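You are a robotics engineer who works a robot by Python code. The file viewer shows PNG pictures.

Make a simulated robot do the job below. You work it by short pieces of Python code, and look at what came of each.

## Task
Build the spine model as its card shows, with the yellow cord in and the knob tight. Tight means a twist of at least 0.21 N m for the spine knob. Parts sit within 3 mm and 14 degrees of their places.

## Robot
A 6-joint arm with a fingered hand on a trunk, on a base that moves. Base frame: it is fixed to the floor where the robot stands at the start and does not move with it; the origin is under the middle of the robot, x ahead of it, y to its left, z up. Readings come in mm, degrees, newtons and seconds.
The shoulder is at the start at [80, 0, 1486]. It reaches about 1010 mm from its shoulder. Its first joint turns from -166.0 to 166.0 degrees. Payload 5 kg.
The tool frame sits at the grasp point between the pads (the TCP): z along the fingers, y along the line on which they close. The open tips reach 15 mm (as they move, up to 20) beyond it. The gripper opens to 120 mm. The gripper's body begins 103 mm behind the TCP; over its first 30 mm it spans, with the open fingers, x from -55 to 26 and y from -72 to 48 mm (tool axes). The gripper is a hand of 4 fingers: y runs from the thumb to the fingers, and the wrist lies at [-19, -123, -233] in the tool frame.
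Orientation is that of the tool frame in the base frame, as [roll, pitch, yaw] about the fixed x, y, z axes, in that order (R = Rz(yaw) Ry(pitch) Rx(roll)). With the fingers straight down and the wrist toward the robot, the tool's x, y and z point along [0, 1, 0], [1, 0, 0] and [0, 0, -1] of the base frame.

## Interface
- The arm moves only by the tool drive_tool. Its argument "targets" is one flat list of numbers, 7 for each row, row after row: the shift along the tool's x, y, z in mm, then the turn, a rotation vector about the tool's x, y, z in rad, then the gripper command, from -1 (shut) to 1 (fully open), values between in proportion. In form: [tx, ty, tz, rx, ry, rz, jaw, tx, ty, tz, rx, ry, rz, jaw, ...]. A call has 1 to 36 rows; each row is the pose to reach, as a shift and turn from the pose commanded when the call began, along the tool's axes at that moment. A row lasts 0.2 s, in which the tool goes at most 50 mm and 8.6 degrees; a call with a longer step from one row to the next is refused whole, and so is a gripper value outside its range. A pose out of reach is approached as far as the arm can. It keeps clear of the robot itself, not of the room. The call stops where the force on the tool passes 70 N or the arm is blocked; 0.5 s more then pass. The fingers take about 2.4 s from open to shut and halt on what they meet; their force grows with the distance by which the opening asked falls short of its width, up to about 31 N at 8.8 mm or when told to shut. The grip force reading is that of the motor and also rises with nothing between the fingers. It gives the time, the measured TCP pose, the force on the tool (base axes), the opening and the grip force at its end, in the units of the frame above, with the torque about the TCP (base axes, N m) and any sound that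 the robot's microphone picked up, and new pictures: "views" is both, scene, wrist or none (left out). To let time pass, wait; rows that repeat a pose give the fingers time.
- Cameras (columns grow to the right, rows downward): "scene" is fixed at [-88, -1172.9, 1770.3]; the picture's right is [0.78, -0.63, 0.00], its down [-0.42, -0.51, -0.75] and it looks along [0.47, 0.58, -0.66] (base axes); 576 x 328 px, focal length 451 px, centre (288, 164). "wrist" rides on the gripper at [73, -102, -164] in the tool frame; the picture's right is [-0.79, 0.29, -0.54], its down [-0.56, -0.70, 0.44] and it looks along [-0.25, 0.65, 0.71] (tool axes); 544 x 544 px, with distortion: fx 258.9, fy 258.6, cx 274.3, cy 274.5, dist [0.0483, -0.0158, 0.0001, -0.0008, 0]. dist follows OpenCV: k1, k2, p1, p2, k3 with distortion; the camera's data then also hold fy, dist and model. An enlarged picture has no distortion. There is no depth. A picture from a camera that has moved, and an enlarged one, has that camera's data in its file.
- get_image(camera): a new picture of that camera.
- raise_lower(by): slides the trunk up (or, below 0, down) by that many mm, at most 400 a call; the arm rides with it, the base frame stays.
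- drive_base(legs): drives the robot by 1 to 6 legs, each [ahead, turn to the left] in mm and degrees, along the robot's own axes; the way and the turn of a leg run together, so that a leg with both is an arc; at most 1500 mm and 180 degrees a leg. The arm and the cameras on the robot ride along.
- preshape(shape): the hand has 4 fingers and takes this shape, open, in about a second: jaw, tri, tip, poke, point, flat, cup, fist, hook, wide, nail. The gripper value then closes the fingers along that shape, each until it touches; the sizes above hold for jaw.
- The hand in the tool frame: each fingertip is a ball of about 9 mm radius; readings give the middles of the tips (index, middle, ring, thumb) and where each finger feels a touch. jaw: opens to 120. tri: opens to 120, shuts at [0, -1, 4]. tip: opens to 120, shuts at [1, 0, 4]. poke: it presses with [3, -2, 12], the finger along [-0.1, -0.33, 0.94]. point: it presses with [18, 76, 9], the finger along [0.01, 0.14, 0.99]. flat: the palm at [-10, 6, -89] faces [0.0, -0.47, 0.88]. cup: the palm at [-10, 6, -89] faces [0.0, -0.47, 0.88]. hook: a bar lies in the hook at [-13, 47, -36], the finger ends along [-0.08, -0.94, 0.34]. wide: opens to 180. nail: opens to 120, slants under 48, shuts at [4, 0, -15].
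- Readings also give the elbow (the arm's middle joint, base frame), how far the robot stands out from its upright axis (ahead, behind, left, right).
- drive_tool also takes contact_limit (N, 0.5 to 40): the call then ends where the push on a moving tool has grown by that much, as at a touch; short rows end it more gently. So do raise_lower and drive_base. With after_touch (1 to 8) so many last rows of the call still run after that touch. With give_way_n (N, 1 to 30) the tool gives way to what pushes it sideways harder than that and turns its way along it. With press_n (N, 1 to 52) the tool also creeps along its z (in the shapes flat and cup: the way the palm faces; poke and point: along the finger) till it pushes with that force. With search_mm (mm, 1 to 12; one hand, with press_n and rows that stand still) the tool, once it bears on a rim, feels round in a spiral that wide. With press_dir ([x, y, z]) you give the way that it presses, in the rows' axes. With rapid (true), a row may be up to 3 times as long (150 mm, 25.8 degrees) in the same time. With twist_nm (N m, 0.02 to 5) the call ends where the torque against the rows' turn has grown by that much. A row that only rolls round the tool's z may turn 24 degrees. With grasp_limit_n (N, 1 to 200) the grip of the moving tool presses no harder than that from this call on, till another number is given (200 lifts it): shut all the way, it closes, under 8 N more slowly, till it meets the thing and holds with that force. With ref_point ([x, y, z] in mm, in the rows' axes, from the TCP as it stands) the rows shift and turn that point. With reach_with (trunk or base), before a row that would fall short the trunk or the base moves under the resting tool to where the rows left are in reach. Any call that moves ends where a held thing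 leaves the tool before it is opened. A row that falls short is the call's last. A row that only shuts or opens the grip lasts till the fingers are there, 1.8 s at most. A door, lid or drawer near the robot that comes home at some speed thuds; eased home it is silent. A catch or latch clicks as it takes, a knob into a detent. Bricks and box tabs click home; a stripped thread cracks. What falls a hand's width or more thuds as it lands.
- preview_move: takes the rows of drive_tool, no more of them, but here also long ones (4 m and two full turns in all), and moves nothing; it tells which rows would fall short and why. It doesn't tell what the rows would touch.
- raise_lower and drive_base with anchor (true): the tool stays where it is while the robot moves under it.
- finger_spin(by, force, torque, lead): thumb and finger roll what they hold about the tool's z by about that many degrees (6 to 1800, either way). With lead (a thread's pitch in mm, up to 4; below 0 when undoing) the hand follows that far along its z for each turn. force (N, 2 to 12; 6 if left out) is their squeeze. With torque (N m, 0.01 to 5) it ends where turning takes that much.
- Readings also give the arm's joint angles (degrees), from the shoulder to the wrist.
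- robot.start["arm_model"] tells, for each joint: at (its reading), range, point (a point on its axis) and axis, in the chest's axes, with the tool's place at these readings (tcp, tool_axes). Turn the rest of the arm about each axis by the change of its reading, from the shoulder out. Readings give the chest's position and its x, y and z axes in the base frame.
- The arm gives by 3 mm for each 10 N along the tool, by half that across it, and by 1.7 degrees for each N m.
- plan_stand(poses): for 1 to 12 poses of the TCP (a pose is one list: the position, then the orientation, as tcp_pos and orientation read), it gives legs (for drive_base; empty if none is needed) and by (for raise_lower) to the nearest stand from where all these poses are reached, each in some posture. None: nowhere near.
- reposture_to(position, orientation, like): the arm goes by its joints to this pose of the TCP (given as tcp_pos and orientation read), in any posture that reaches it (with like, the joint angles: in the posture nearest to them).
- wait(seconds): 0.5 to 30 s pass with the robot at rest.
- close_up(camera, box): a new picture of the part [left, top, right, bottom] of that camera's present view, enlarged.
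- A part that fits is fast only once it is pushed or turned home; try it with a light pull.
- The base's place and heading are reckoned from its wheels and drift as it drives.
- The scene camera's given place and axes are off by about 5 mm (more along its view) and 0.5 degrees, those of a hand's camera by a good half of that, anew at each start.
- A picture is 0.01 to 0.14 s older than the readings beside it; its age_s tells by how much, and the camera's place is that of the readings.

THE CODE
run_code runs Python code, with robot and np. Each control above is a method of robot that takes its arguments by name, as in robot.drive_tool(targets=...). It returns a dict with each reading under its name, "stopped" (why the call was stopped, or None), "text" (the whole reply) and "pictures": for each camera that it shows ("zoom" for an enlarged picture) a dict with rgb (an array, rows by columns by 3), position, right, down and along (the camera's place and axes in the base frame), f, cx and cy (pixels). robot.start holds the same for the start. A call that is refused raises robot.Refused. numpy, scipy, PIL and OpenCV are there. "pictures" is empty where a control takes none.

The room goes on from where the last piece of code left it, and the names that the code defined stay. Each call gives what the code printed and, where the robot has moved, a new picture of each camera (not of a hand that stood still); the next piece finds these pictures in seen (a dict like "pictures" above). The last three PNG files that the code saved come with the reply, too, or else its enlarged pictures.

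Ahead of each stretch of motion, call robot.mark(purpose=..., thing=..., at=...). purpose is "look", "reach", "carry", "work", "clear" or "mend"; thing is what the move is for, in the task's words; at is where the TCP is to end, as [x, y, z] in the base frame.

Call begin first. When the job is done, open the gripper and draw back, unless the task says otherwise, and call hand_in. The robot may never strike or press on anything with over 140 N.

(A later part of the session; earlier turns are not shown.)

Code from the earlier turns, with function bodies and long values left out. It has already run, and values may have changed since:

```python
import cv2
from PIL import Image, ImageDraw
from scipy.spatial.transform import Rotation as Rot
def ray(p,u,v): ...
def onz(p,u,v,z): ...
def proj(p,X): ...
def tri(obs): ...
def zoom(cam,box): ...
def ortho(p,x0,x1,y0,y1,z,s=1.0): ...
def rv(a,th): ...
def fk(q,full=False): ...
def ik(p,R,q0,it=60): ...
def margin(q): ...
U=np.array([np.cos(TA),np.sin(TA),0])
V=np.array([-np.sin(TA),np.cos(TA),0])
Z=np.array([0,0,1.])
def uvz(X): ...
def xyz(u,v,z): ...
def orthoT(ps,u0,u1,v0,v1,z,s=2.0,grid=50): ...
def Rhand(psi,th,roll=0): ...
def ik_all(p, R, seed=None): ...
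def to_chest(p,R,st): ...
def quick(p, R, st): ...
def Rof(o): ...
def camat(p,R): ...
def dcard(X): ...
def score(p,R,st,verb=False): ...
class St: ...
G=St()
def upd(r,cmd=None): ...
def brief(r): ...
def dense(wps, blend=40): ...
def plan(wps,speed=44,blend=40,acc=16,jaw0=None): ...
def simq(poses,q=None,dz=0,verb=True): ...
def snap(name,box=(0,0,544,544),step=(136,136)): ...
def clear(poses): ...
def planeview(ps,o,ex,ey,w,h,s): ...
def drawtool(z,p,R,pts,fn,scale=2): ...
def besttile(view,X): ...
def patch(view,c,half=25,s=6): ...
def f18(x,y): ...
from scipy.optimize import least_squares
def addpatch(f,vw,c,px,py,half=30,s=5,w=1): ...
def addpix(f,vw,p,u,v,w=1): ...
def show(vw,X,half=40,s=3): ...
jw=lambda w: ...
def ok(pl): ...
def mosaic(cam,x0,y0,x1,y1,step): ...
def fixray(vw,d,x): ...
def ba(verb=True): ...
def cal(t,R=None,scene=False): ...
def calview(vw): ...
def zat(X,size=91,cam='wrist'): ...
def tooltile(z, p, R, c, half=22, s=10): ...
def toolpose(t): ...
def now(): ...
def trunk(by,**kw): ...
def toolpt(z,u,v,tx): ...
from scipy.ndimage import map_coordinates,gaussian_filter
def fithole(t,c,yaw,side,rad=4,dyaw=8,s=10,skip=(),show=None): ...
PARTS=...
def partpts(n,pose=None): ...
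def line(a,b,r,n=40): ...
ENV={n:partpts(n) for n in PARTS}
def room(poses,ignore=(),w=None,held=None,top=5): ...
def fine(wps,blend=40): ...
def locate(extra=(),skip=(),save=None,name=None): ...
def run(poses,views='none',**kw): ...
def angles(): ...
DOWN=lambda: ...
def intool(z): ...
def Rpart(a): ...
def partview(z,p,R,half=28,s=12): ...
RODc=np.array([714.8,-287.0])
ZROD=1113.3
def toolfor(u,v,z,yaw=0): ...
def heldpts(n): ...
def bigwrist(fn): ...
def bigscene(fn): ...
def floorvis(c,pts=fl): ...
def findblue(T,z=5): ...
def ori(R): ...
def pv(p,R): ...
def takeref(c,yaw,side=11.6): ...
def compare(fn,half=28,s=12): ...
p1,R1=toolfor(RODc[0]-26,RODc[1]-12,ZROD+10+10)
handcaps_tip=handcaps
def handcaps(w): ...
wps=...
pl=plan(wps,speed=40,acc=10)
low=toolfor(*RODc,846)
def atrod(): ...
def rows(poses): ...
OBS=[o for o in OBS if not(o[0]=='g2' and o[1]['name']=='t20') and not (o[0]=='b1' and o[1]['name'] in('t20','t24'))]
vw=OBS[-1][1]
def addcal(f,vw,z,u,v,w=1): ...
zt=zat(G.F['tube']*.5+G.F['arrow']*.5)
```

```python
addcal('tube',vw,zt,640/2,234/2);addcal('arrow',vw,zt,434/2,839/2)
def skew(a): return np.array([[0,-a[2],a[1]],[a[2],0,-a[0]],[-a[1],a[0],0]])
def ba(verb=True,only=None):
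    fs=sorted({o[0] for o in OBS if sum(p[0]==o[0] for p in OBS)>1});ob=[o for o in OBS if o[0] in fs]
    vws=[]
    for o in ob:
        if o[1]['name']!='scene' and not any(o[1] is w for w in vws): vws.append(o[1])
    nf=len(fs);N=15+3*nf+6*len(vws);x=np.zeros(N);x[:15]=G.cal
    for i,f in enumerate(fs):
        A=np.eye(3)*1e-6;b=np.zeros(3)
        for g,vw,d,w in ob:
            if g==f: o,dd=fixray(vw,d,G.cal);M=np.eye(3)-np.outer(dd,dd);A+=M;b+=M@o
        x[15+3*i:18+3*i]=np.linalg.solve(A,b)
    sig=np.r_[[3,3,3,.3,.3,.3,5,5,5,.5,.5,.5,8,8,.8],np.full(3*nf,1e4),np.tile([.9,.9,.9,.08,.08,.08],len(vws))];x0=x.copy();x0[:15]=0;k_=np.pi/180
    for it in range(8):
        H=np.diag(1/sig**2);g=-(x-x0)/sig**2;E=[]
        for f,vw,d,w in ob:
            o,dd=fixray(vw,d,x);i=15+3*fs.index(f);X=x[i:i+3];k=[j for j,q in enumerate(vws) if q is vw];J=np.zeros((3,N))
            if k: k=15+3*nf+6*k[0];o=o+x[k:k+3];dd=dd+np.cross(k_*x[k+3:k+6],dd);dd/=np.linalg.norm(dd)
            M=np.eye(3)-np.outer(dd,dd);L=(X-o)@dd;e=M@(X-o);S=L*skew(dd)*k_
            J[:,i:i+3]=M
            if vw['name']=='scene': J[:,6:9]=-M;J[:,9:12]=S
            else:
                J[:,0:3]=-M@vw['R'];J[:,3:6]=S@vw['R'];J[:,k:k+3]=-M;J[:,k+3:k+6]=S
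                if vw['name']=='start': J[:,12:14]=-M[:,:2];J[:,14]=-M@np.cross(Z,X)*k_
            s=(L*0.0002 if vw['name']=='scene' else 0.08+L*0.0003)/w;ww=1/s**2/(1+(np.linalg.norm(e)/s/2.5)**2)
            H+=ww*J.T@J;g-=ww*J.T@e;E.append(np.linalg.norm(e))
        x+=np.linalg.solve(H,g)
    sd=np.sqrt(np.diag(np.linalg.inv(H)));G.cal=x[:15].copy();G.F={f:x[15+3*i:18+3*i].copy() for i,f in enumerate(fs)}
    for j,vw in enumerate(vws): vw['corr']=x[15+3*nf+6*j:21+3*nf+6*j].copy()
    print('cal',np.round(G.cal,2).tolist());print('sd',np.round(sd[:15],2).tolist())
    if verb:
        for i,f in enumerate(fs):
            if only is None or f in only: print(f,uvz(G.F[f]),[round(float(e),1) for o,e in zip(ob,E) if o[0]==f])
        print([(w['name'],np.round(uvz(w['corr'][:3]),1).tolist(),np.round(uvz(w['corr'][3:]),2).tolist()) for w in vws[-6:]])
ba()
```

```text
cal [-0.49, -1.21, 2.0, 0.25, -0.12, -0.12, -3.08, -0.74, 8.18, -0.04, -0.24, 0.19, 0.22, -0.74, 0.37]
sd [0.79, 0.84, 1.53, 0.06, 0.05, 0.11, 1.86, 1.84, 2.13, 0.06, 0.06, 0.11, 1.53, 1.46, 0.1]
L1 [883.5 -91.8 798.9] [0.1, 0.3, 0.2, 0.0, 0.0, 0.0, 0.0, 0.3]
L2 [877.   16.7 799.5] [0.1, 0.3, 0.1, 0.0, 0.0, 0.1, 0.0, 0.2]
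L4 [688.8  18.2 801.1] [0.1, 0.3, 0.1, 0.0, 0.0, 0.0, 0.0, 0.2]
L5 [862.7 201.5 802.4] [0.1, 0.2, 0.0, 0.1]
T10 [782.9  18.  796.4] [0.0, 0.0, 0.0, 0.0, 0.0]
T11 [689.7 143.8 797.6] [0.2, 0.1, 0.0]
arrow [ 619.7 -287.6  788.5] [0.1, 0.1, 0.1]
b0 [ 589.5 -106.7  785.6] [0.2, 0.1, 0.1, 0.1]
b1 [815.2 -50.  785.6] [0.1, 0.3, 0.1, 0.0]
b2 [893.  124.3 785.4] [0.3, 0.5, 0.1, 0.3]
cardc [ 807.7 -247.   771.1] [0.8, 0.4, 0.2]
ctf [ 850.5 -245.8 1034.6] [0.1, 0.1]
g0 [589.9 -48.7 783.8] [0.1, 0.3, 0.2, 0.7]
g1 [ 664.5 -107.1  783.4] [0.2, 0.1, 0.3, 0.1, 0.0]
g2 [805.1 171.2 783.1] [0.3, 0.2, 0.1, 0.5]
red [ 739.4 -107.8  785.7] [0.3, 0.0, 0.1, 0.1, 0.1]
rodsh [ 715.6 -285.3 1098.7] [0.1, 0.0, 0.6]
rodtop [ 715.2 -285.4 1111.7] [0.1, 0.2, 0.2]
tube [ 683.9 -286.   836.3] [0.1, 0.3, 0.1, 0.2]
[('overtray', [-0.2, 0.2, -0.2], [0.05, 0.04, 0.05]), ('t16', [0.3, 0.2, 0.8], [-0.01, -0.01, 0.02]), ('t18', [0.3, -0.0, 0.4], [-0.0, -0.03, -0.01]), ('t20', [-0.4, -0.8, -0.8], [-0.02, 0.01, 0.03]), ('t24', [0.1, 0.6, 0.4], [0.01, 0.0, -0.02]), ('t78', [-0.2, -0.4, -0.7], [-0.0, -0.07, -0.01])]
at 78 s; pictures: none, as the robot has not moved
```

```python
import inspect
_ba_code=None
def ba(verb=True,only=None):
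    fs=sorted({o[0] for o in OBS if sum(p[0]==o[0] for p in OBS)>1});ob=[o for o in OBS if o[0] in fs]
    vws=[]
    for o in ob:
        if o[1]['name']!='scene' and not any(o[1] is w for w in vws): vws.append(o[1])
    nf=len(fs);N=15+3*nf+6*len(vws);x=np.zeros(N);x[:15]=G.cal
    for i,f in enumerate(fs):
        A=np.eye(3)*1e-6;b=np.zeros(3)
        for g,vw,d,w in ob:
            if g==f: o,dd=fixray(vw,d,G.cal);M=np.eye(3)-np.outer(dd,dd);A+=M;b+=M@o
        x[15+3*i:18+3*i]=np.linalg.solve(A,b)
    sig=np.r_[[.01,.01,.01,.001,.001,.001,5,5,5,.5,.5,.5,8,8,.8],np.full(3*nf,1e4),np.tile([.9,.9,.9,.08,.08,.08],len(vws))];x0=x.copy();x0[:15]=0;x0[:6]=[0.07,0.2,0.88,0.26,-0.13,-0.08];k_=np.pi/180
    for it in range(8):
        H=np.diag(1/sig**2);g=-(x-x0)/sig**2;E=[]
        for f,vw,d,w in ob:
            o,dd=fixray(vw,d,x);i=15+3*fs.index(f);X=x[i:i+3];k=[j for j,q in enumerate(vws) if q is vw];J=np.zeros((3,N))
            if k: k=15+3*nf+6*k[0];o=o+x[k:k+3];dd=dd+np.cross(k_*x[k+3:k+6],dd);dd/=np.linalg.norm(dd)
            M=np.eye(3)-np.outer(dd,dd);L=(X-o)@dd;e=M@(X-o);S=L*skew(dd)*k_
            J[:,i:i+3]=M
            if vw['name']=='scene': J[:,6:9]=-M;J[:,9:12]=S
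            else:
                J[:,0:3]=-M@vw['R'];J[:,3:6]=S@vw['R'];J[:,k:k+3]=-M;J[:,k+3:k+6]=S
                if vw['name']=='start': J[:,12:14]=-M[:,:2];J[:,14]=-M@np.cross(Z,X)*k_
            s=(L*0.0002 if vw['name']=='scene' else 0.08+L*0.0003)/w;ww=1/s**2/(1+(np.linalg.norm(e)/s/2.5)**2)
            H+=ww*J.T@J;g-=ww*J.T@e;E.append(np.linalg.norm(e))
        x+=np.linalg.solve(H,g)
    G.cal=x[:15].copy();G.F={f:x[15+3*i:18+3*i].copy() for i,f in enumerate(fs)}
    for j,vw in enumerate(vws): vw['corr']=x[15+3*nf+6*j:21+3*nf+6*j].copy()
    if verb:
        for i,f in enumerate(fs):
            if only is None or f in only: print(f,uvz(G.F[f]),[round(float(e),1) for o,e in zip(ob,E) if o[0]==f][-8:])
        print([(w['name'],np.round(uvz(w['corr'][:3]),1).tolist(),np.round(uvz(w['corr'][3:]),2).tolist()) for w in vws[-6:]])
ba()
from scipy.spatial import ConvexHull
def fingermask(z):
    # z in the tool frame: hide what the fingers and the palm cover
    m=np.zeros(z['rgb'].shape[:2],np.uint8);T=np.array(G.r['fingertips'])
    for c,rad in ((T[0],10.5),(T[3],12.5),(T[3]+[0,-12,-3],13),(np.array([-10,6,-38.]),12.5)):
        uv=proj(z,c)[0];cv2.circle(m,(int(uv[0]),int(uv[1])),int(rad*z['f']/((c-z['position'])@z['along'])),1,-1)
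    hsv=cv2.cvtColor(z['rgb'],cv2.COLOR_RGB2HSV)
    c0=camat(np.zeros(3),np.eye(3));poly=np.array([proj(z,c0['position']+ray(c0,u,v)[1]*150)[0] for u,v in[(318,280),(303,315),(294,345),(280,400),(400,400),(400,250)]])
    cv2.fillPoly(m,[poly.astype(np.int32)],1);return m
def colness(im,col):
    f=im.astype(float)+6;s=f.sum(2);r,g,b=f[...,0]/s,f[...,1]/s,f[...,2]/s
    return dict(b=b-r,g=g-(r+b)/2,r=r-(g+b)/2)[col]
def discedges(p,R,z,n,dims):
    sa,sl,h,hs=dims;t=np.radians(11.25+22.5*np.arange(16));k=1/np.cos(np.radians(11.25));ch=.9
    V3=np.vstack([np.c_[(sa-i)*k*np.cos(t),(sl-i)*k*np.sin(t),np.full(16,zz)] for i,zz in((ch,0),(0,-ch),(0,ch-h),(ch,-h))])
    uv=proj(z,p+V3@R.T);hv=ConvexHull(uv).vertices;E=[]
    for a,b in zip(hv,np.roll(hv,-1)):
        L=np.linalg.norm(V3[a]-V3[b])
        for s in (np.arange(int(L))+.5)/max(int(L),1): E.append((V3[a]+(V3[b]-V3[a])*s,(V3[b]-V3[a])/L,1))
    cam=R.T@(z['position']-p);ca=cam/cam[2]
    for ax in(0,1):
        for sg in(-1,1):
            zz=-1.1 if sg*cam[ax]>hs else 1.1-h
            for s in np.linspace(-4,4,17):
                X=np.zeros(3);X[ax]=sg*hs;X[1-ax]=s;X[2]=zz
                o=[(X+(cam-X)*(q-zz)/(cam[2]-zz))[1-ax] for q in(-1.1,1.1-h)]
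                if max(np.abs(o))<hs-1.2: e=np.zeros(3);e[1-ax]=sg if ax==1 else -sg;E.append((X,e,2))
    return E
def fitedges(z,p,R,edgefn,f,mask,rngs=(14,8,4,3),prior=(2,2,1.5,4,4,4),fn=None,signed=True):
    p0,R0_=p.copy(),R.copy();f=gaussian_filter(f,.8)
    for rg in rngs:
        E=edgefn(p,R);X=np.array([e[0] for e in E]);T=np.array([e[1] for e in E]);wt=np.array([e[2] for e in E],float)
        uv=proj(z,p+X@R.T);t=proj(z,p+(X+.1*T)@R.T)-uv;t/=np.linalg.norm(t,axis=1)[:,None];nrm=np.c_[t[:,1],-t[:,0]]
        s=np.arange(-rg-1,rg+1.01,.25);S=uv[:,None]+s[None,:,None]*nrm[:,None]-.5
        prof=map_coordinates(f,[S[...,1],S[...,0]],order=1,mode='nearest');g=np.abs(prof[:,8:]-prof[:,:-8]);s=s[4:-4]
        k=g.argmax(1);st=g.max(1);d=np.array([(np.maximum(g[i]-.7*st[i],0)*(abs(s-s[k[i]])<2)*s).sum()/max((np.maximum(g[i]-.7*st[i],0)*(abs(s-s[k[i]])<2)).sum(),1e-12) for i in range(len(k))])
        iu=np.clip(uv.astype(int),0,543);good=(mask[iu[:,1],iu[:,0]]==0)&(uv.min(1)>3)&(uv.max(1)<540);good&=st>.25*np.median(st[good]);tg=uv+d[:,None]*nrm
        def res(x):
            Rr=R0_@Rot.from_rotvec(np.radians(x[3:])).as_matrix();u=proj(z,p0+R0_@x[:3]+X[good]@Rr.T)
            return np.r_[((u-tg[good])*nrm[good]).sum(1)/.7,x/np.array(prior)*2]
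        so=least_squares(res,np.r_[R0_.T@(p-p0),np.degrees(Rot.from_matrix(R0_.T@R).as_rotvec())],loss='cauchy');x=so.x
        p=p0+R0_@x[:3];R=R0_@Rot.from_rotvec(np.radians(x[3:])).as_matrix()
    print('  fit shift',np.round(x[:3],2).tolist(),'turn',np.round(x[3:],1).tolist(),'n',int(good.sum()),'med px',round(float(np.median(np.abs(so.fun[:-6])))*.7,2))
    im=cv2.resize(z['rgb'],None,fx=1.5,fy=1.5,interpolation=cv2.INTER_CUBIC)
    for u in proj(z,p+X[good]@R.T): cv2.circle(im,(int(u[0]*1.5),int(u[1]*1.5)),1,(255,0,255),-1)
    return p,R,im
DIM=dict(b=(15,21.8,10,4.6),r=(15,22.5,10,4.6),g=(13.3,17.3,8,4.6))
def fitdisc(z,p,R,col,**k): return fitedges(z,p,R,lambda p,R:discedges(p,R,z,col,DIM[col]),colness(z['rgb'],col),fingermask(z),**k)
pa,Ra,ia=fitdisc(G.ref['z'],G.ref['p'],G.ref['R'],'b');pb,Rb,ib=fitdisc(G.z2,G.ref['p'],G.ref['R'],'b')
Image.fromarray(np.hstack([ia,ib])).save('a.png')
```

```text
L1 [883.3 -92.8 800.5] [0.1, 0.3, 0.2, 0.0, 0.0, 0.0, 0.0, 0.3]
L2 [876.8  15.4 801.2] [0.1, 0.3, 0.1, 0.0, 0.0, 0.1, 0.0, 0.2]
L4 [689.   17.  802.8] [0.1, 0.2, 0.1, 0.0, 0.0, 0.0, 0.0, 0.2]
L5 [862.7 199.9 804. ] [0.1, 0.2, 0.0, 0.2]
T10 [782.9  16.8 798.1] [0.0, 0.0, 0.0, 0.0, 0.0]
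T11 [690.  142.3 799.4] [0.1, 0.1, 0.0]
arrow [ 619.9 -288.1  790.2] [0.1, 0.1, 0.1]
b0 [ 589.9 -107.5  787.4] [0.2, 0.1, 0.1, 0.1]
b1 [815.2 -51.1 787.3] [0.1, 0.2, 0.0, 0.0]
b2 [892.9 122.8 787. ] [0.3, 0.5, 0.2, 0.3]
cardc [ 807.5 -247.7  772.9] [0.8, 0.4, 0.2]
ctf [ 850.4 -246.7 1035.9] [0.1, 0.1]
g0 [590.3 -49.6 785.6] [0.1, 0.3, 0.2, 0.7]
g1 [ 664.8 -108.   785.2] [0.2, 0.1, 0.3, 0.1, 0.0]
g2 [805.1 169.7 784.8] [0.2, 0.2, 0.1, 0.5]
red [ 739.5 -108.8  787.5] [0.2, 0.1, 0.0, 0.1, 0.1]
rodsh [ 715.7 -286.1 1099.9] [0.0, 0.0, 0.5]
rodtop [ 715.4 -286.2 1112.9] [0.1, 0.1, 0.3]
tube [ 684.1 -286.5  838. ] [0.1, 0.2, 0.1, 0.3]
[('overtray', [-0.0, 0.0, -0.3], [0.03, 0.04, 0.06]), ('t16', [0.4, 0.2, 0.9], [-0.01, -0.02, 0.02]), ('t18', [0.5, 0.0, 0.5], [-0.0, -0.03, -0.01]), ('t20', [-0.2, -0.7, -0.7], [-0.02, 0.01, 0.03]), ('t24', [0.2, 0.6, 0.6], [0.01, -0.0, -0.02]), ('t78', [-0.9, -0.9, -1.1], [0.01, -0.05, -0.01])]
  fit shift [-1.49, 0.1, 2.98] turn [-0.9, -1.2, -0.7] n 81 med px 0.31
  fit shift [-0.81, 0.42, 1.02] turn [0.3, -3.0, -2.3] n 86 med px 0.22
at 78 s; pictures: a.png
```

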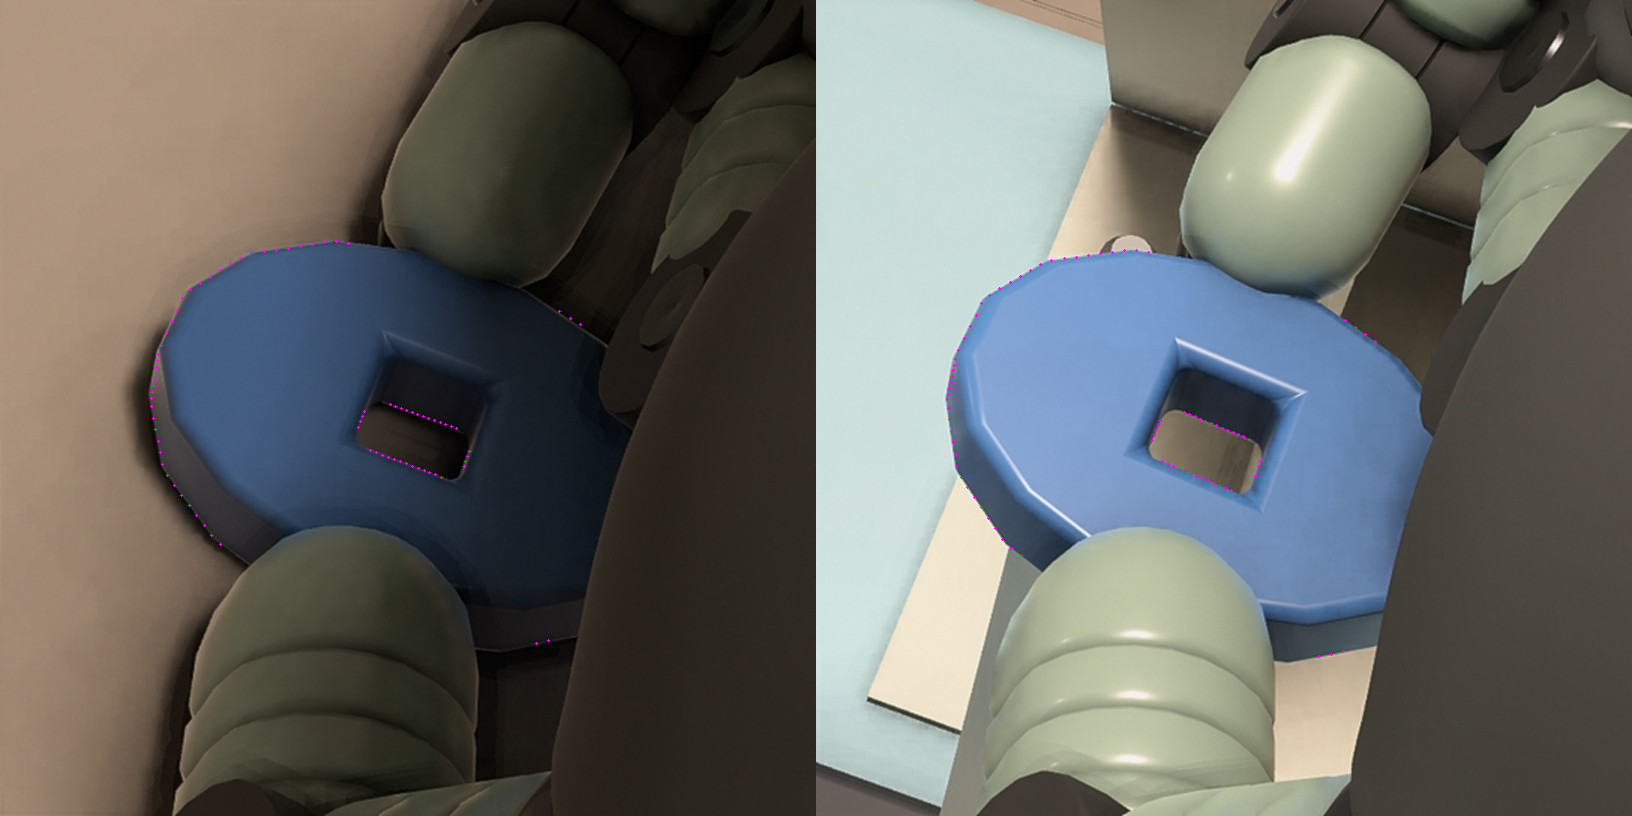

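```python
RODc=np.array([715.4,-286.2]);ZROD=1112.9
dl=OBS[-1][1]['corr'][:3]
for z_ in(828,831,834,837): print(z_,uvz(onz(zt,686/2,24/2,z_-dl[2])+dl),uvz(onz(zt,742/2,42/2,z_-dl[2])+dl))
pb,Rb,ib=fitdisc(G.z2,G.ref['p']-G.ref['R'][:,2]*.5,G.ref['R'],'b',prior=(2,2,.05,3,3,4))
G.hp,G.hR=pb,Rb
G.cmd=(G.tp+dl,G.cmd[1])
P=lambda z:(*toolfor(*RODc,z),-1)
print(uvz(P(1128)[0]),np.round(uvz(P(1128)[1][:,0]),3).tolist(),np.round(uvz(P(1128)[1][:,1]),3).tolist())
room([P(1000)],w=29,top=1)
pl=plan([(*P(ZROD+10+9),6),P(ZROD+10+4)],speed=14,acc=7);simq(pl)
if ok(pl+[P(845)]):
    run(pl);angles();compare('a.png');print('top centre',uvz(G.tp+G.tR@G.hp))
```

```text
828 [ 712.5 -282.5  828. ] [ 713.  -290.7  828. ]
831 [ 711.7 -282.6  831. ] [ 712.2 -290.7  831. ]
834 [ 710.9 -282.7  834. ] [ 711.4 -290.8  834. ]
837 [ 710.1 -282.8  837. ] [ 710.6 -290.8  837. ]
  fit shift [0.09, 0.57, 0.0] turn [1.0, -3.3, -1.8] n 86 med px 0.21
[ 714.5 -283.5 1114.2] [-0.008, 0.919, 0.394] [0.998, 0.033, -0.056]
room [('rod', (8.6, 'index', 0))]
rows 4 ikerr 0.0 maxstep 1.6 min [  49.5   31.8    0.    90.9   42.6 -110.9  -22.6] max [  52.9   33.6    0.    94.    45.9 -110.5  -22.2] end [  49.5   33.5    0.    90.9   42.6 -110.5  -22.6]
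t 79.0 uvz [ 713.7 -281.4 1113.4] ori [-176.5, -23.2, 70.4] F [0.4, 0.0, -1.0] T [0.02, 0.02, 0.02] w 25.0 gf 3.0 q [49.3, 33.5, 0.0, 91.1, 42.6, -110.7, -22.5] stopped None
    fingertips: [[4.3, 20.0, -13.7], [-11.5, -4.9, -63.3], [-33.0, -8.5, -72.9], [2.8, -23.6, -15.7]]
    touch: [[3.3, 14.6, -13.3], -, -, [3.4, -17.6, -12.6]]
    joints allow a turn about the tool's z of: [50.0, -30.0]
index normal down deg 4.8 len 5.5 contact rel tcp [15.4 -1.7 12.7]
thumb normal down deg 25.7 len 6.8 contact rel tcp [-16.8  -2.5  13.9]
cmd [ 714.5 -283.5 1113.1] read [ 713.7 -281.4 1113.4] cam [ 714.8 -282.3 1113.9] rot cam-cmd [-0.04, 0.16, 0.17]
top centre [ 715.7 -284.9 1127.8]
at 79 s; pictures: scene, wrist, a.png
```

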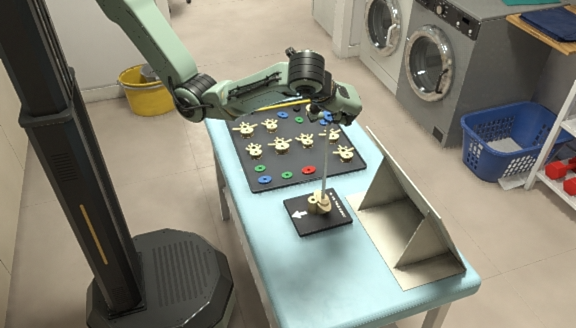

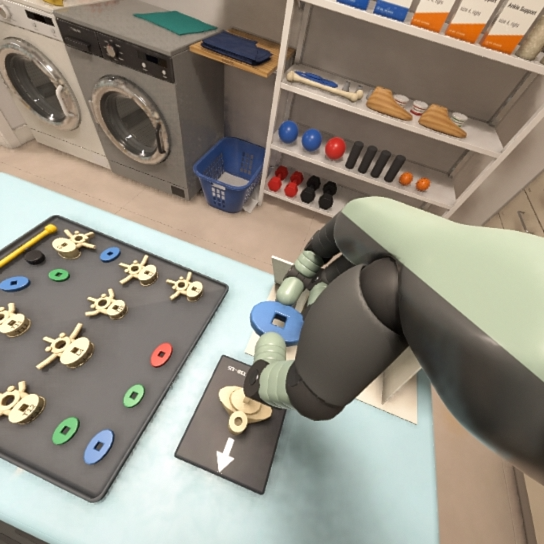

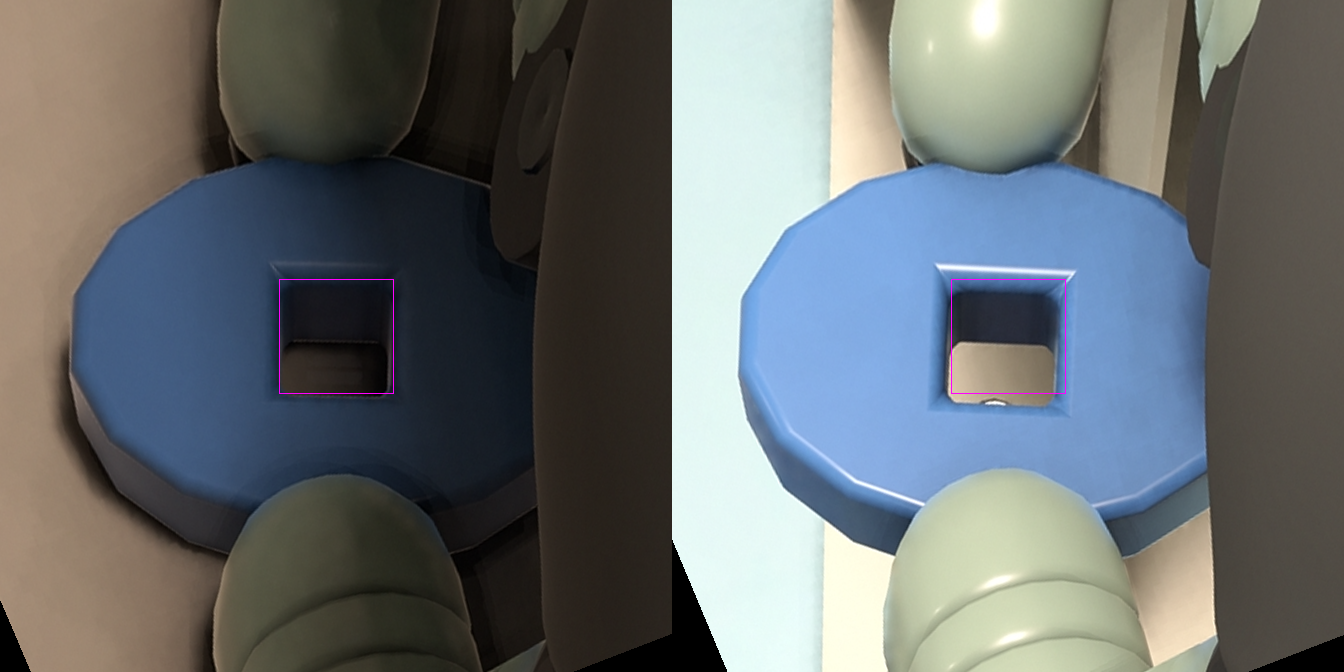

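```python
RODc=RODc+np.array([0,.3])
pl=[P(z) for z in np.arange(1123,1074,-5)]
run(pl,contact_limit=2);angles();compare('a.png')
pc_,Rc_,ib=fitdisc(G.z2,G.hp,G.hR,'b',prior=(2,2,1,3,3,4))
```

```text
t 81.4 uvz [ 715.2 -282.6 1075. ] ori [-176.5, -23.2, 70.4] F [0.2, 0.5, -0.5] T [-0.02, -0.03, 0.01] w 25.0 gf 3.0 q [49.3, 31.2, 0.0, 88.2, 41.4, -106.7, -26.2] stopped stopped in row 10: the force on the tool changed by as much as was asked; the commanded pose now lies on the row's line, as far along as the tool got
    fingertips: [[4.3, 20.0, -13.7], [-12.2, -4.6, -62.7], [-33.0, -8.5, -72.9], [2.8, -23.6, -15.7]]
    touch: [[2.5, 14.6, -13.8], -, -, [2.3, -16.4, -13.4]]
    joints allow a turn about the tool's z of: [70.0, -40.0]
    stopped in row 10: the force on the tool changed by as much as was asked; the commanded pose now lies on the row's line, as far along as the tool got
index normal down deg 3.2 len 5.7 contact rel tcp [15.4 -2.6 12.8]
thumb normal down deg 21.0 len 7.6 contact rel tcp [-15.5  -3.7  14.1]
cmd [ 715.2 -282.6 1075. ] read [ 715.2 -282.6 1075. ] cam [ 714.7 -283.9 1075.5] rot cam-cmd [-0.02, 0.09, 0.08]
  fit shift [0.11, 0.33, -1.83] turn [2.5, -7.1, 0.6] n 87 med px 0.28
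at 81 s; pictures: scene, wrist, a.png
```

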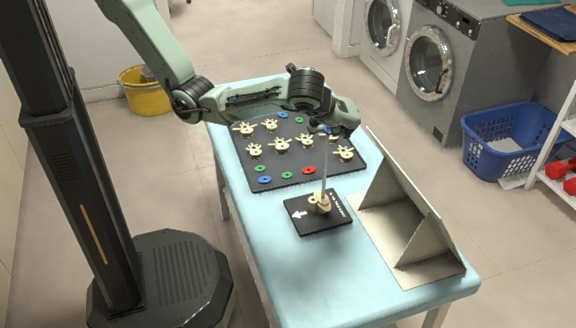

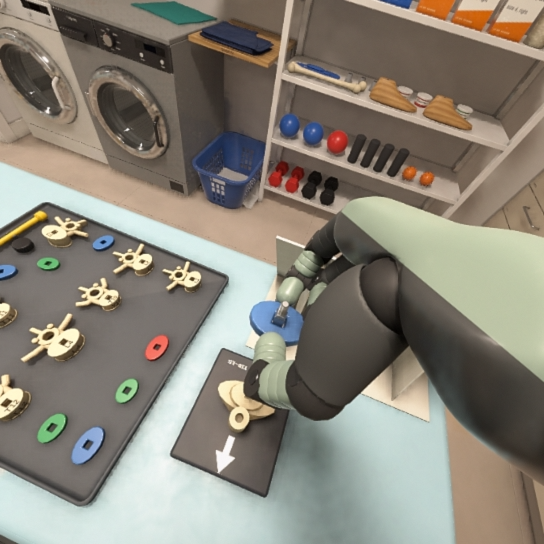

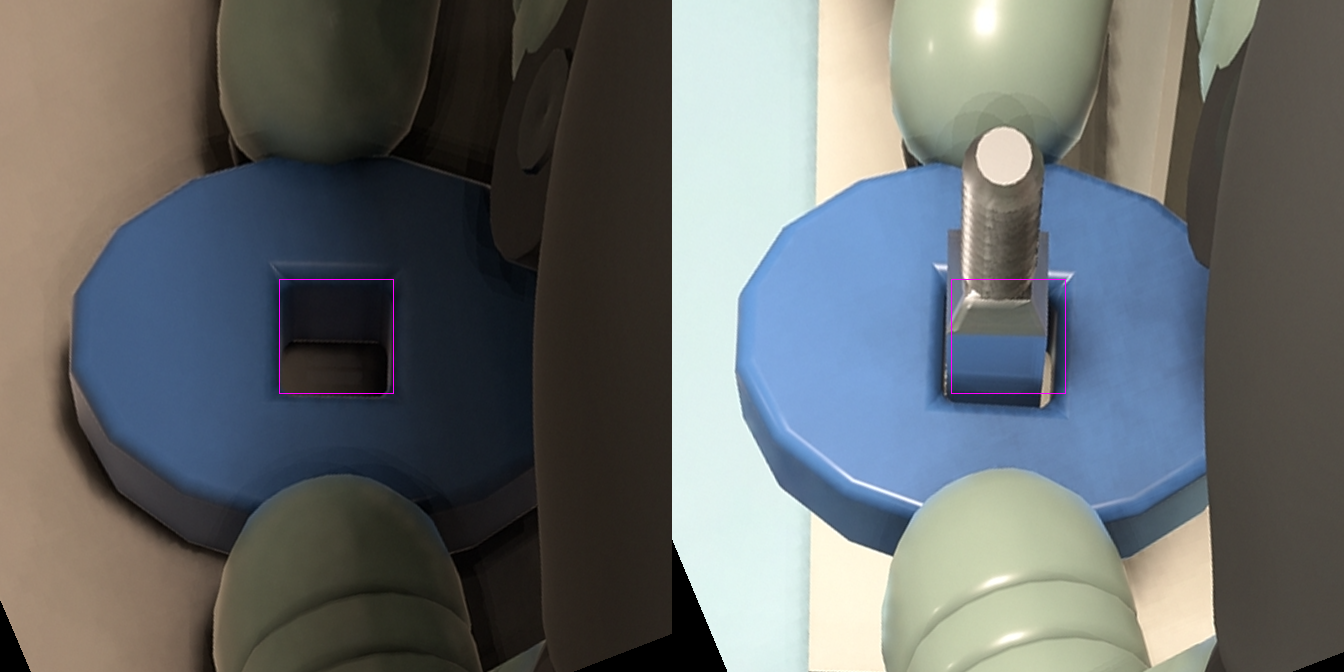

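```python
def setcmd_on_line(Pf,zoff=0.):
    # after a touch stop the commanded pose lies on the line, at the tool's height
    z=(G.p[2]+G.tp[2])/2+zoff;p,R,_=Pf(1000);G.cmd=(p+Z*(z-p[2]),R);return 1000+z-p[2]
z0=setcmd_on_line(P,-.5);print(z0)
RODc=RODc+np.array([-.3,.6])
pl=[P(z) for z in np.linspace(z0,965,9)[1:]]
run(pl,contact_limit=4);angles();compare('a.png')
z3=zat(xyz(*RODc,1060),130,'scene');Image.fromarray(cv2.resize(z3['rgb'],None,fx=2,fy=2,interpolation=cv2.INTER_CUBIC)).save('c.png')
```

```text
1088.5816133361143
t 86.8 uvz [ 714.6 -283.7  951.4] ori [-176.5, -23.1, 70.5] F [2.4, -1.3, 0.6] T [-0.03, 0.01, 0.02] w 24.6 gf 4.9 q [49.4, 26.7, 0.0, 74.4, 39.4, -92.8, -38.3] stopped None
    fingertips: [[4.3, 20.0, -13.7], [-11.0, -2.7, -66.3], [-33.1, -5.8, -76.1], [2.9, -22.4, -15.8]]
    touch: [[1.9, 15.5, -10.3], -, -, [1.8, -16.6, -12.7]]
    joints allow a turn about the tool's z of: [120.0, -50.0]
index normal down deg 38.4 len 6.1 contact rel tcp [16.1 -1.7  9.3]
thumb normal down deg 32.7 len 6.7 contact rel tcp [-15.7  -3.9  13.3]
cmd [ 714.2 -282.6  951.2] read [ 714.6 -283.7  951.4] cam [ 714.5 -283.5  952.5] rot cam-cmd [-0.02, 0.05, 0.16]
at 87 s; pictures: scene, wrist, a.png, c.png
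```

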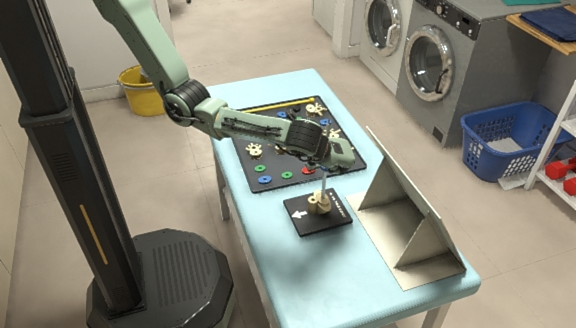

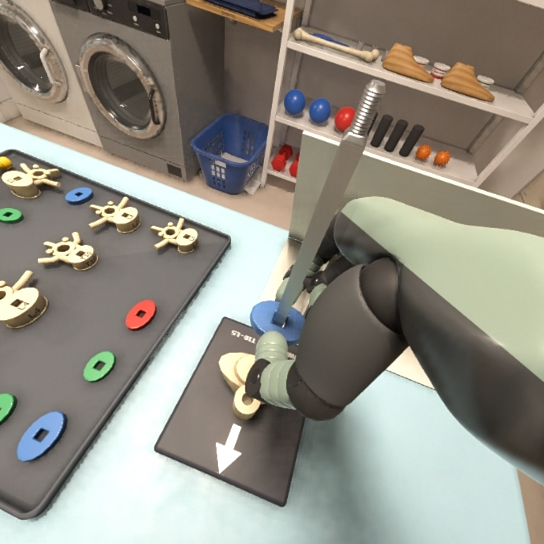

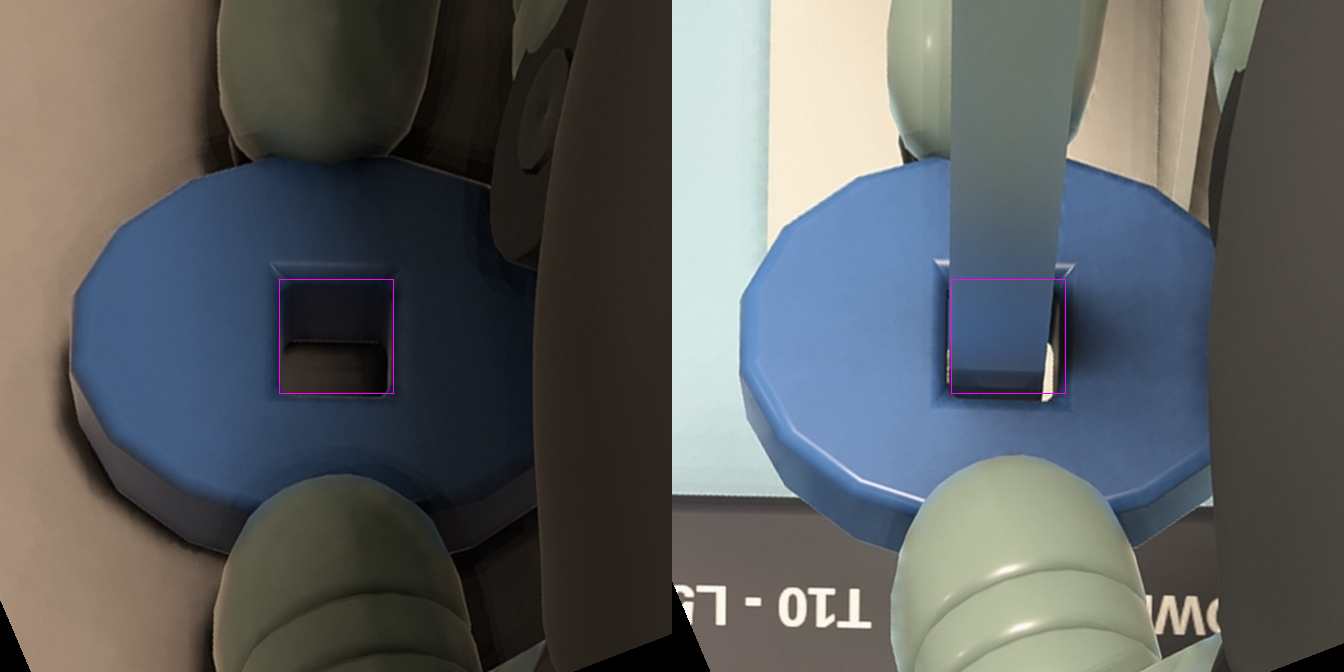

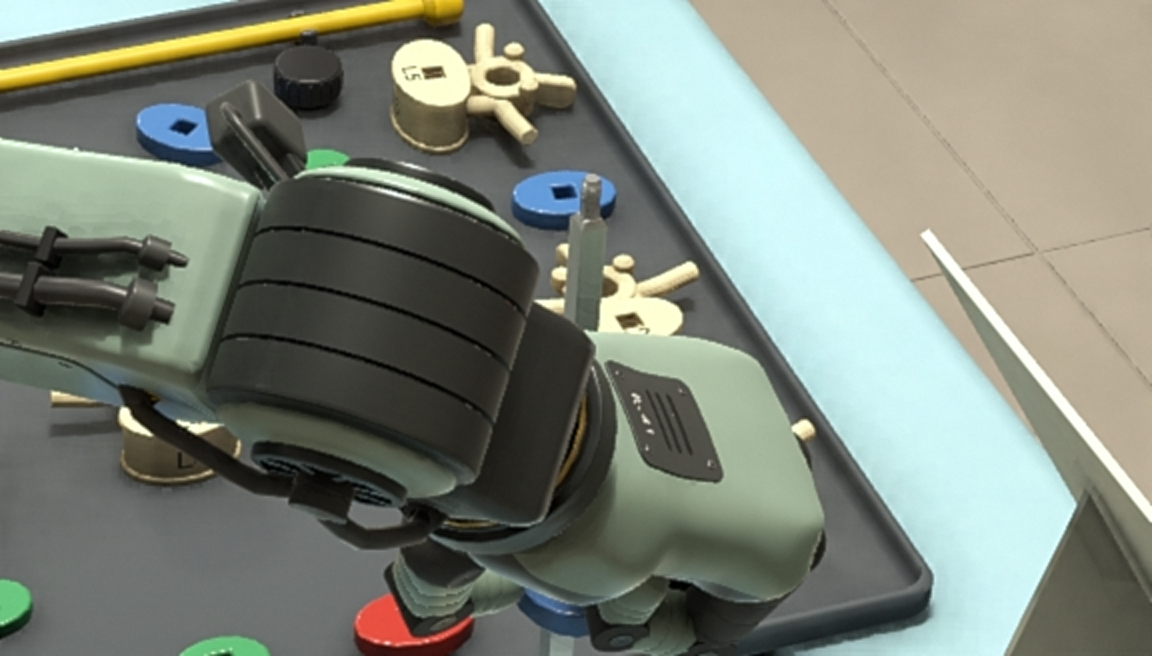

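```python
RODc=RODc+np.array([.8,.2])
pl=plan([P(850)],speed=24,acc=8)
run(pl);angles();compare('a.png')
```

```text
t 88.7 uvz [ 715.6 -281.6  836.6] ori [-176.4, -23.3, 70.3] F [-0.3, -0.4, -1.0] T [-0.02, 0.03, -0.01] w 25.3 gf 3.3 q [49.2, 28.8, 0.0, 51.3, 40.6, -76.6, -51.5] stopped None
    fingertips: [[3.9, 20.9, -15.7], [-11.0, -3.3, -65.9], [-32.0, -5.9, -74.0], [2.7, -24.1, -16.0]]
    touch: [[1.2, 14.4, -12.9], -, -, [1.2, -16.6, -12.8]]
    joints allow a turn about the tool's z of: [130.0, -20.0]
index normal down deg 25.5 len 7.6 contact rel tcp [15.2 -3.5 11.5]
thumb normal down deg 28.5 len 8.3 contact rel tcp [-15.7  -4.5  13.2]
cmd [ 715.  -282.4  836.2] read [ 715.6 -281.6  836.6] cam [ 715.8 -281.5  836.8] rot cam-cmd [0.05, 0.12, 0.16]
at 89 s; pictures: scene, wrist, a.png
```

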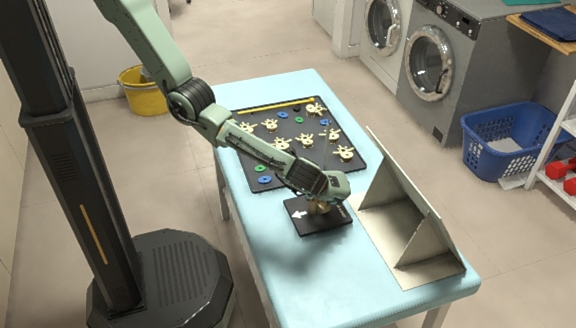

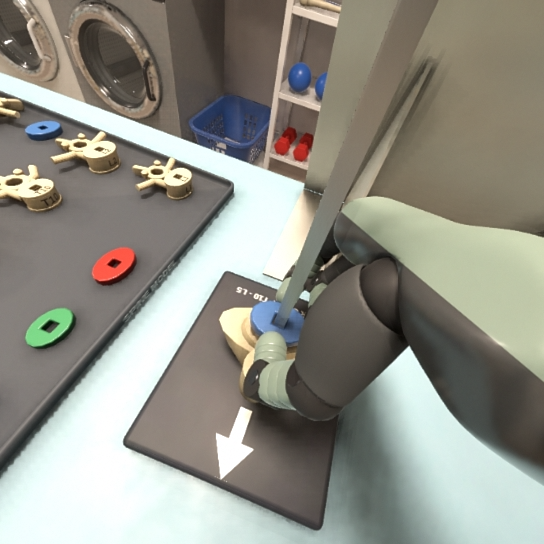

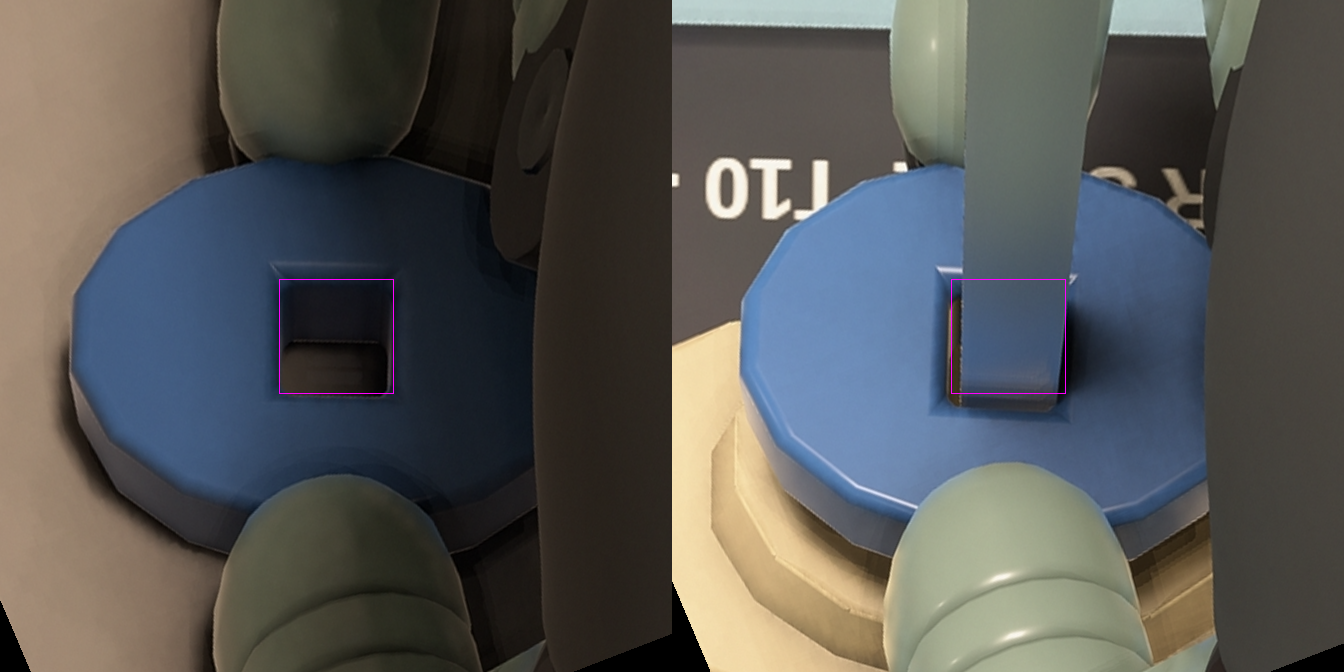

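```python
robot.mark(purpose='clear',thing='blue disc',at=list(G.cmd[0]-V*35+Z*25))
r=run([(G.cmd[0],G.cmd[1],jw(42))]*2,grasp_limit_n=200);compare('a.png')
def armroom(poses,dz=0):
    Q=simq(poses,dz=dz);best={}
    for i,q in enumerate(Q):
        ps=fk(q,True)[2]@G.cR.T+G.cp+dz*Z
        H=np.vstack([np.linspace(ps[1],ps[2],6),np.linspace(ps[2],ps[3],3),np.linspace(ps[3],ps[4],6)])
        for n,E in ENV.items():
            d=(np.linalg.norm(H[:,None]-E[None,::3,:3],axis=2)-65).min()
            if n not in best or d<best[n][0]: best[n]=(round(float(d)),i)
    print('arm room',sorted(best.items(),key=lambda x:x[1][0])[:3]);return Q
for n in('L5','L4','L2','L1','T10','T11','b0','b2','red','g0','g1','g2'):
    PARTS[n]=(*uvz(G.F[n]),PARTS[n][3]);ENV[n]=partpts(n)
PARTS['L5']=(*PARTS['L5'][:3],172.);ENV['L5']=partpts('L5')
ENV['rod']=line((715.7,-286,838),(715.7,-286,1110),5,70)
RL5=Rhand(166,23);TIPT=np.array([0,.3,4]);pL5=xyz(862.7,199.9,793)-RL5@TIPT
p0,R0c=G.cmd
wps=[(p0-V*38+Z*22,Rhand(90,24),jw(44),25),(xyz(625,-325,930),Rhand(88,24),jw(46),60),(xyz(640,-130,1020),Rhand(110,24),jw(60),100),(pL5+Z*290,RL5,jw(62))]
pl=plan(wps,blend=40);armroom(pl);room(fine(wps)[::2],w=44);print(ok(pl))
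print(quick(pL5,RL5,(164.5,29.3,-.5,1484-270)));room([(pL5,RL5,jw(60))])
```

```text
t 90.2 uvz [ 715.6 -281.1  836.5] ori [-176.4, -23.2, 70.2] F [-1.4, 0.3, -0.1] T [-0.01, 0.04, -0.01] w 41.9 gf 0.1 q [49.2, 28.7, 0.0, 51.4, 40.6, -76.6, -51.5] stopped None
    mean force: [-0.23, -0.1, -0.14]
    fingertips: [[3.0, 30.3, -13.7], [-12.0, -3.8, -56.3], [-33.3, -7.5, -66.1], [2.7, -32.1, -17.1]]
    joints allow a turn about the tool's z of: [130.0, -20.0]
cmd [ 715.  -282.4  836.2] read [ 715.6 -281.1  836.5] cam [ 715.1 -281.7  836.7] rot cam-cmd [0.05, 0.04, 0.1]
rows 19 ikerr 0.0001 maxstep 12.1 min [  -2.2   13.8    0.    44.6   41.9 -112.5  -57. ] max [ 58.9  54.4   0.  104.   47.7 -76.7 -34.1] end [  -2.2   54.4    0.    44.6   43.3 -104.3  -57. ]
arm room [('rod', (98, 10)), ('card', (184, 0)), ('rim', (265, 0))]
room [('rod', (12.4, 'index', 15)), ('card', (48.3, 'index', 0)), ('rim', (137.0, 'index', 0)), ('red', (168.9, 'index', 0)), ('g1', (176.7, 'thumb', 0))]
True
(np.float64(727.3384694713054), np.float64(101.74891625112967), np.float64(1009.3694378997163))
room [('L5', (4.5, 'thumb', 0)), ('cord', (10.3, 'index', 0)), ('rim', (22.7, 'ring', 0)), ('b2', (23.5, 'thumb', 0)), ('g2', (27.1, 'thumb', 0))]
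at 90 s; pictures: scene, wrist, a.png
```

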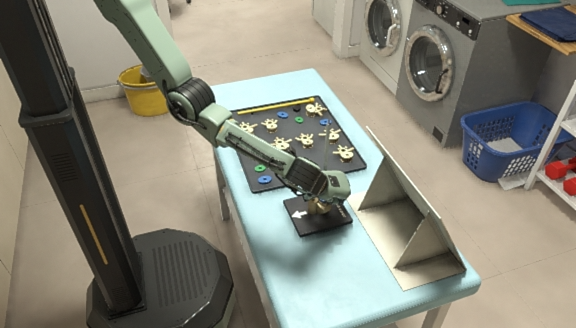

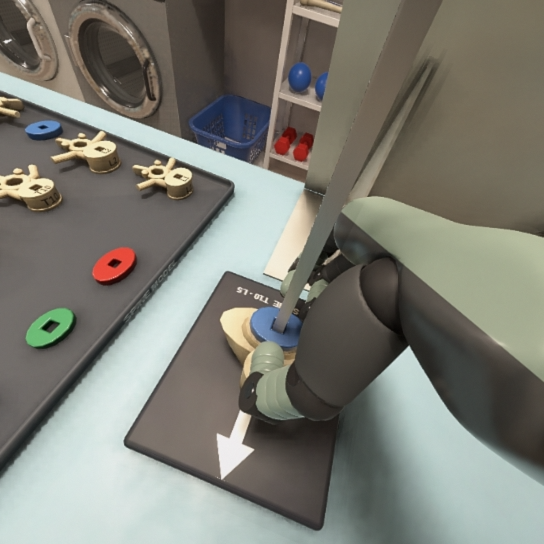

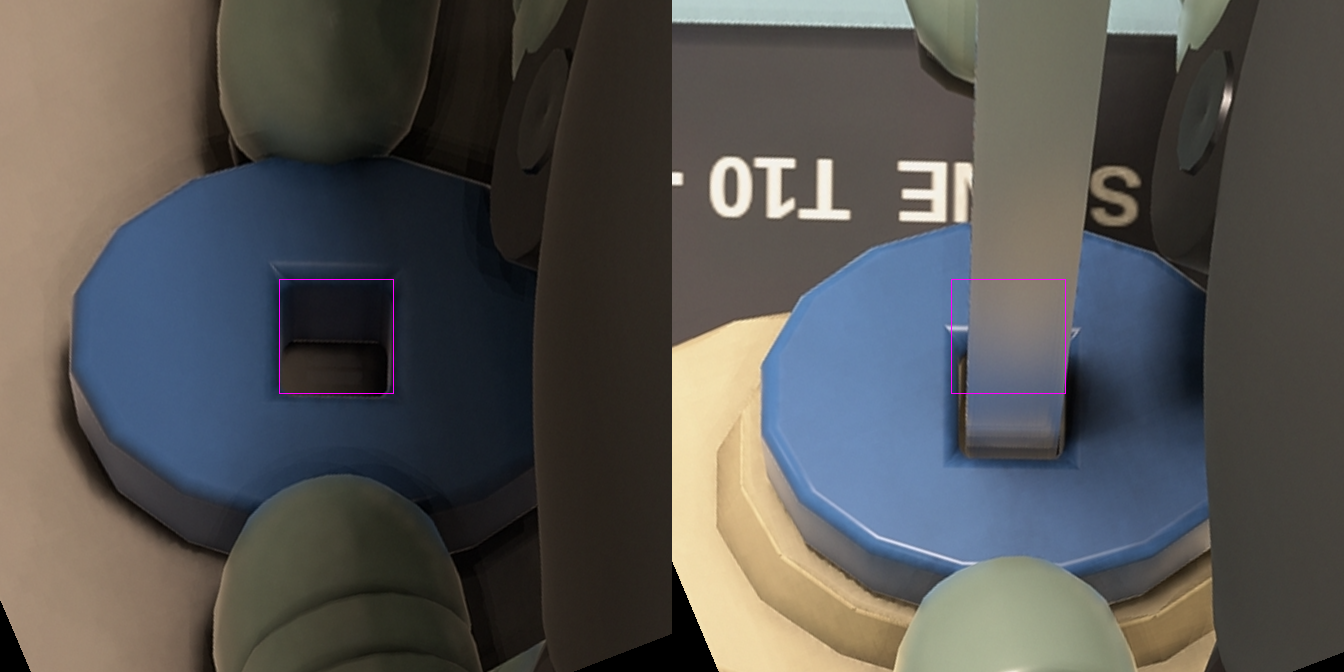

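```python
wps=[(p0-V*55+Z*30,Rhand(90,24),jw(44),22),(xyz(615,-340,925),Rhand(86,24),jw(46),55),(xyz(630,-140,1010),Rhand(106,24),jw(60),100),(pL5+Z*300,RL5,jw(62))]
pl=plan(wps,blend=40);armroom(pl);room(fine(wps)[5::2],w=44)
if ok(pl):
    robot.mark(purpose='reach',thing='L5',at=list(pL5))
    r=run(pl);now()
    z3=zat(xyz(*RODc,850),96,'scene');Image.fromarray(cv2.resize(z3['rgb'],None,fx=2,fy=2,interpolation=cv2.INTER_CUBIC)).save('c.png')
    z1=zat(G.tp,130);drawtool(z1,G.tp,G.tR,G.r['fingertips'],'a.png')
```

```text
rows 20 ikerr 0.0001 maxstep 11.7 min [  -2.2   12.1    0.    45.9   41.5 -111.9  -55.9] max [ 61.   54.6   0.  105.1  47.4 -76.7 -33.3] end [  -2.2   54.6    0.    45.9   43.6 -105.4  -55.9]
arm room [('rod', (99, 11)), ('card', (182, 0)), ('rim', (266, 0))]
room [('rod', (21.4, 'index', 16)), ('card', (51.4, 'index', 0)), ('rim', (167.6, 'index', 0)), ('red', (199.4, 'index', 0)), ('g1', (205.7, 'thumb', 0))]
t 94.6 uvz [ 862.8  200.3 1096.3] ori [-180.0, -23.4, 146.1] F [0.0, 0.1, 1.2] T [-0.05, -0.02, -0.03] w 61.5 gf 0.0 q [-2.3, 54.6, 0.0, 45.6, 43.7, -105.6, -56.1] stopped None
    fingertips: [[0.1, 40.5, -4.1], [-12.0, -3.8, -56.3], [-33.3, -7.5, -66.1], [1.3, -41.6, -4.8]]
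    joints allow a turn about the tool's z of: [110.0, -10.0]
cmd [ 864.1  199.2 1096.7] read [ 862.8  200.3 1096.3] cam [ 863.1  200.2 1095.8] rot cam-cmd [0.08, 0.39, 0.34]
at 95 s; pictures: scene, wrist, c.png, a.png
```

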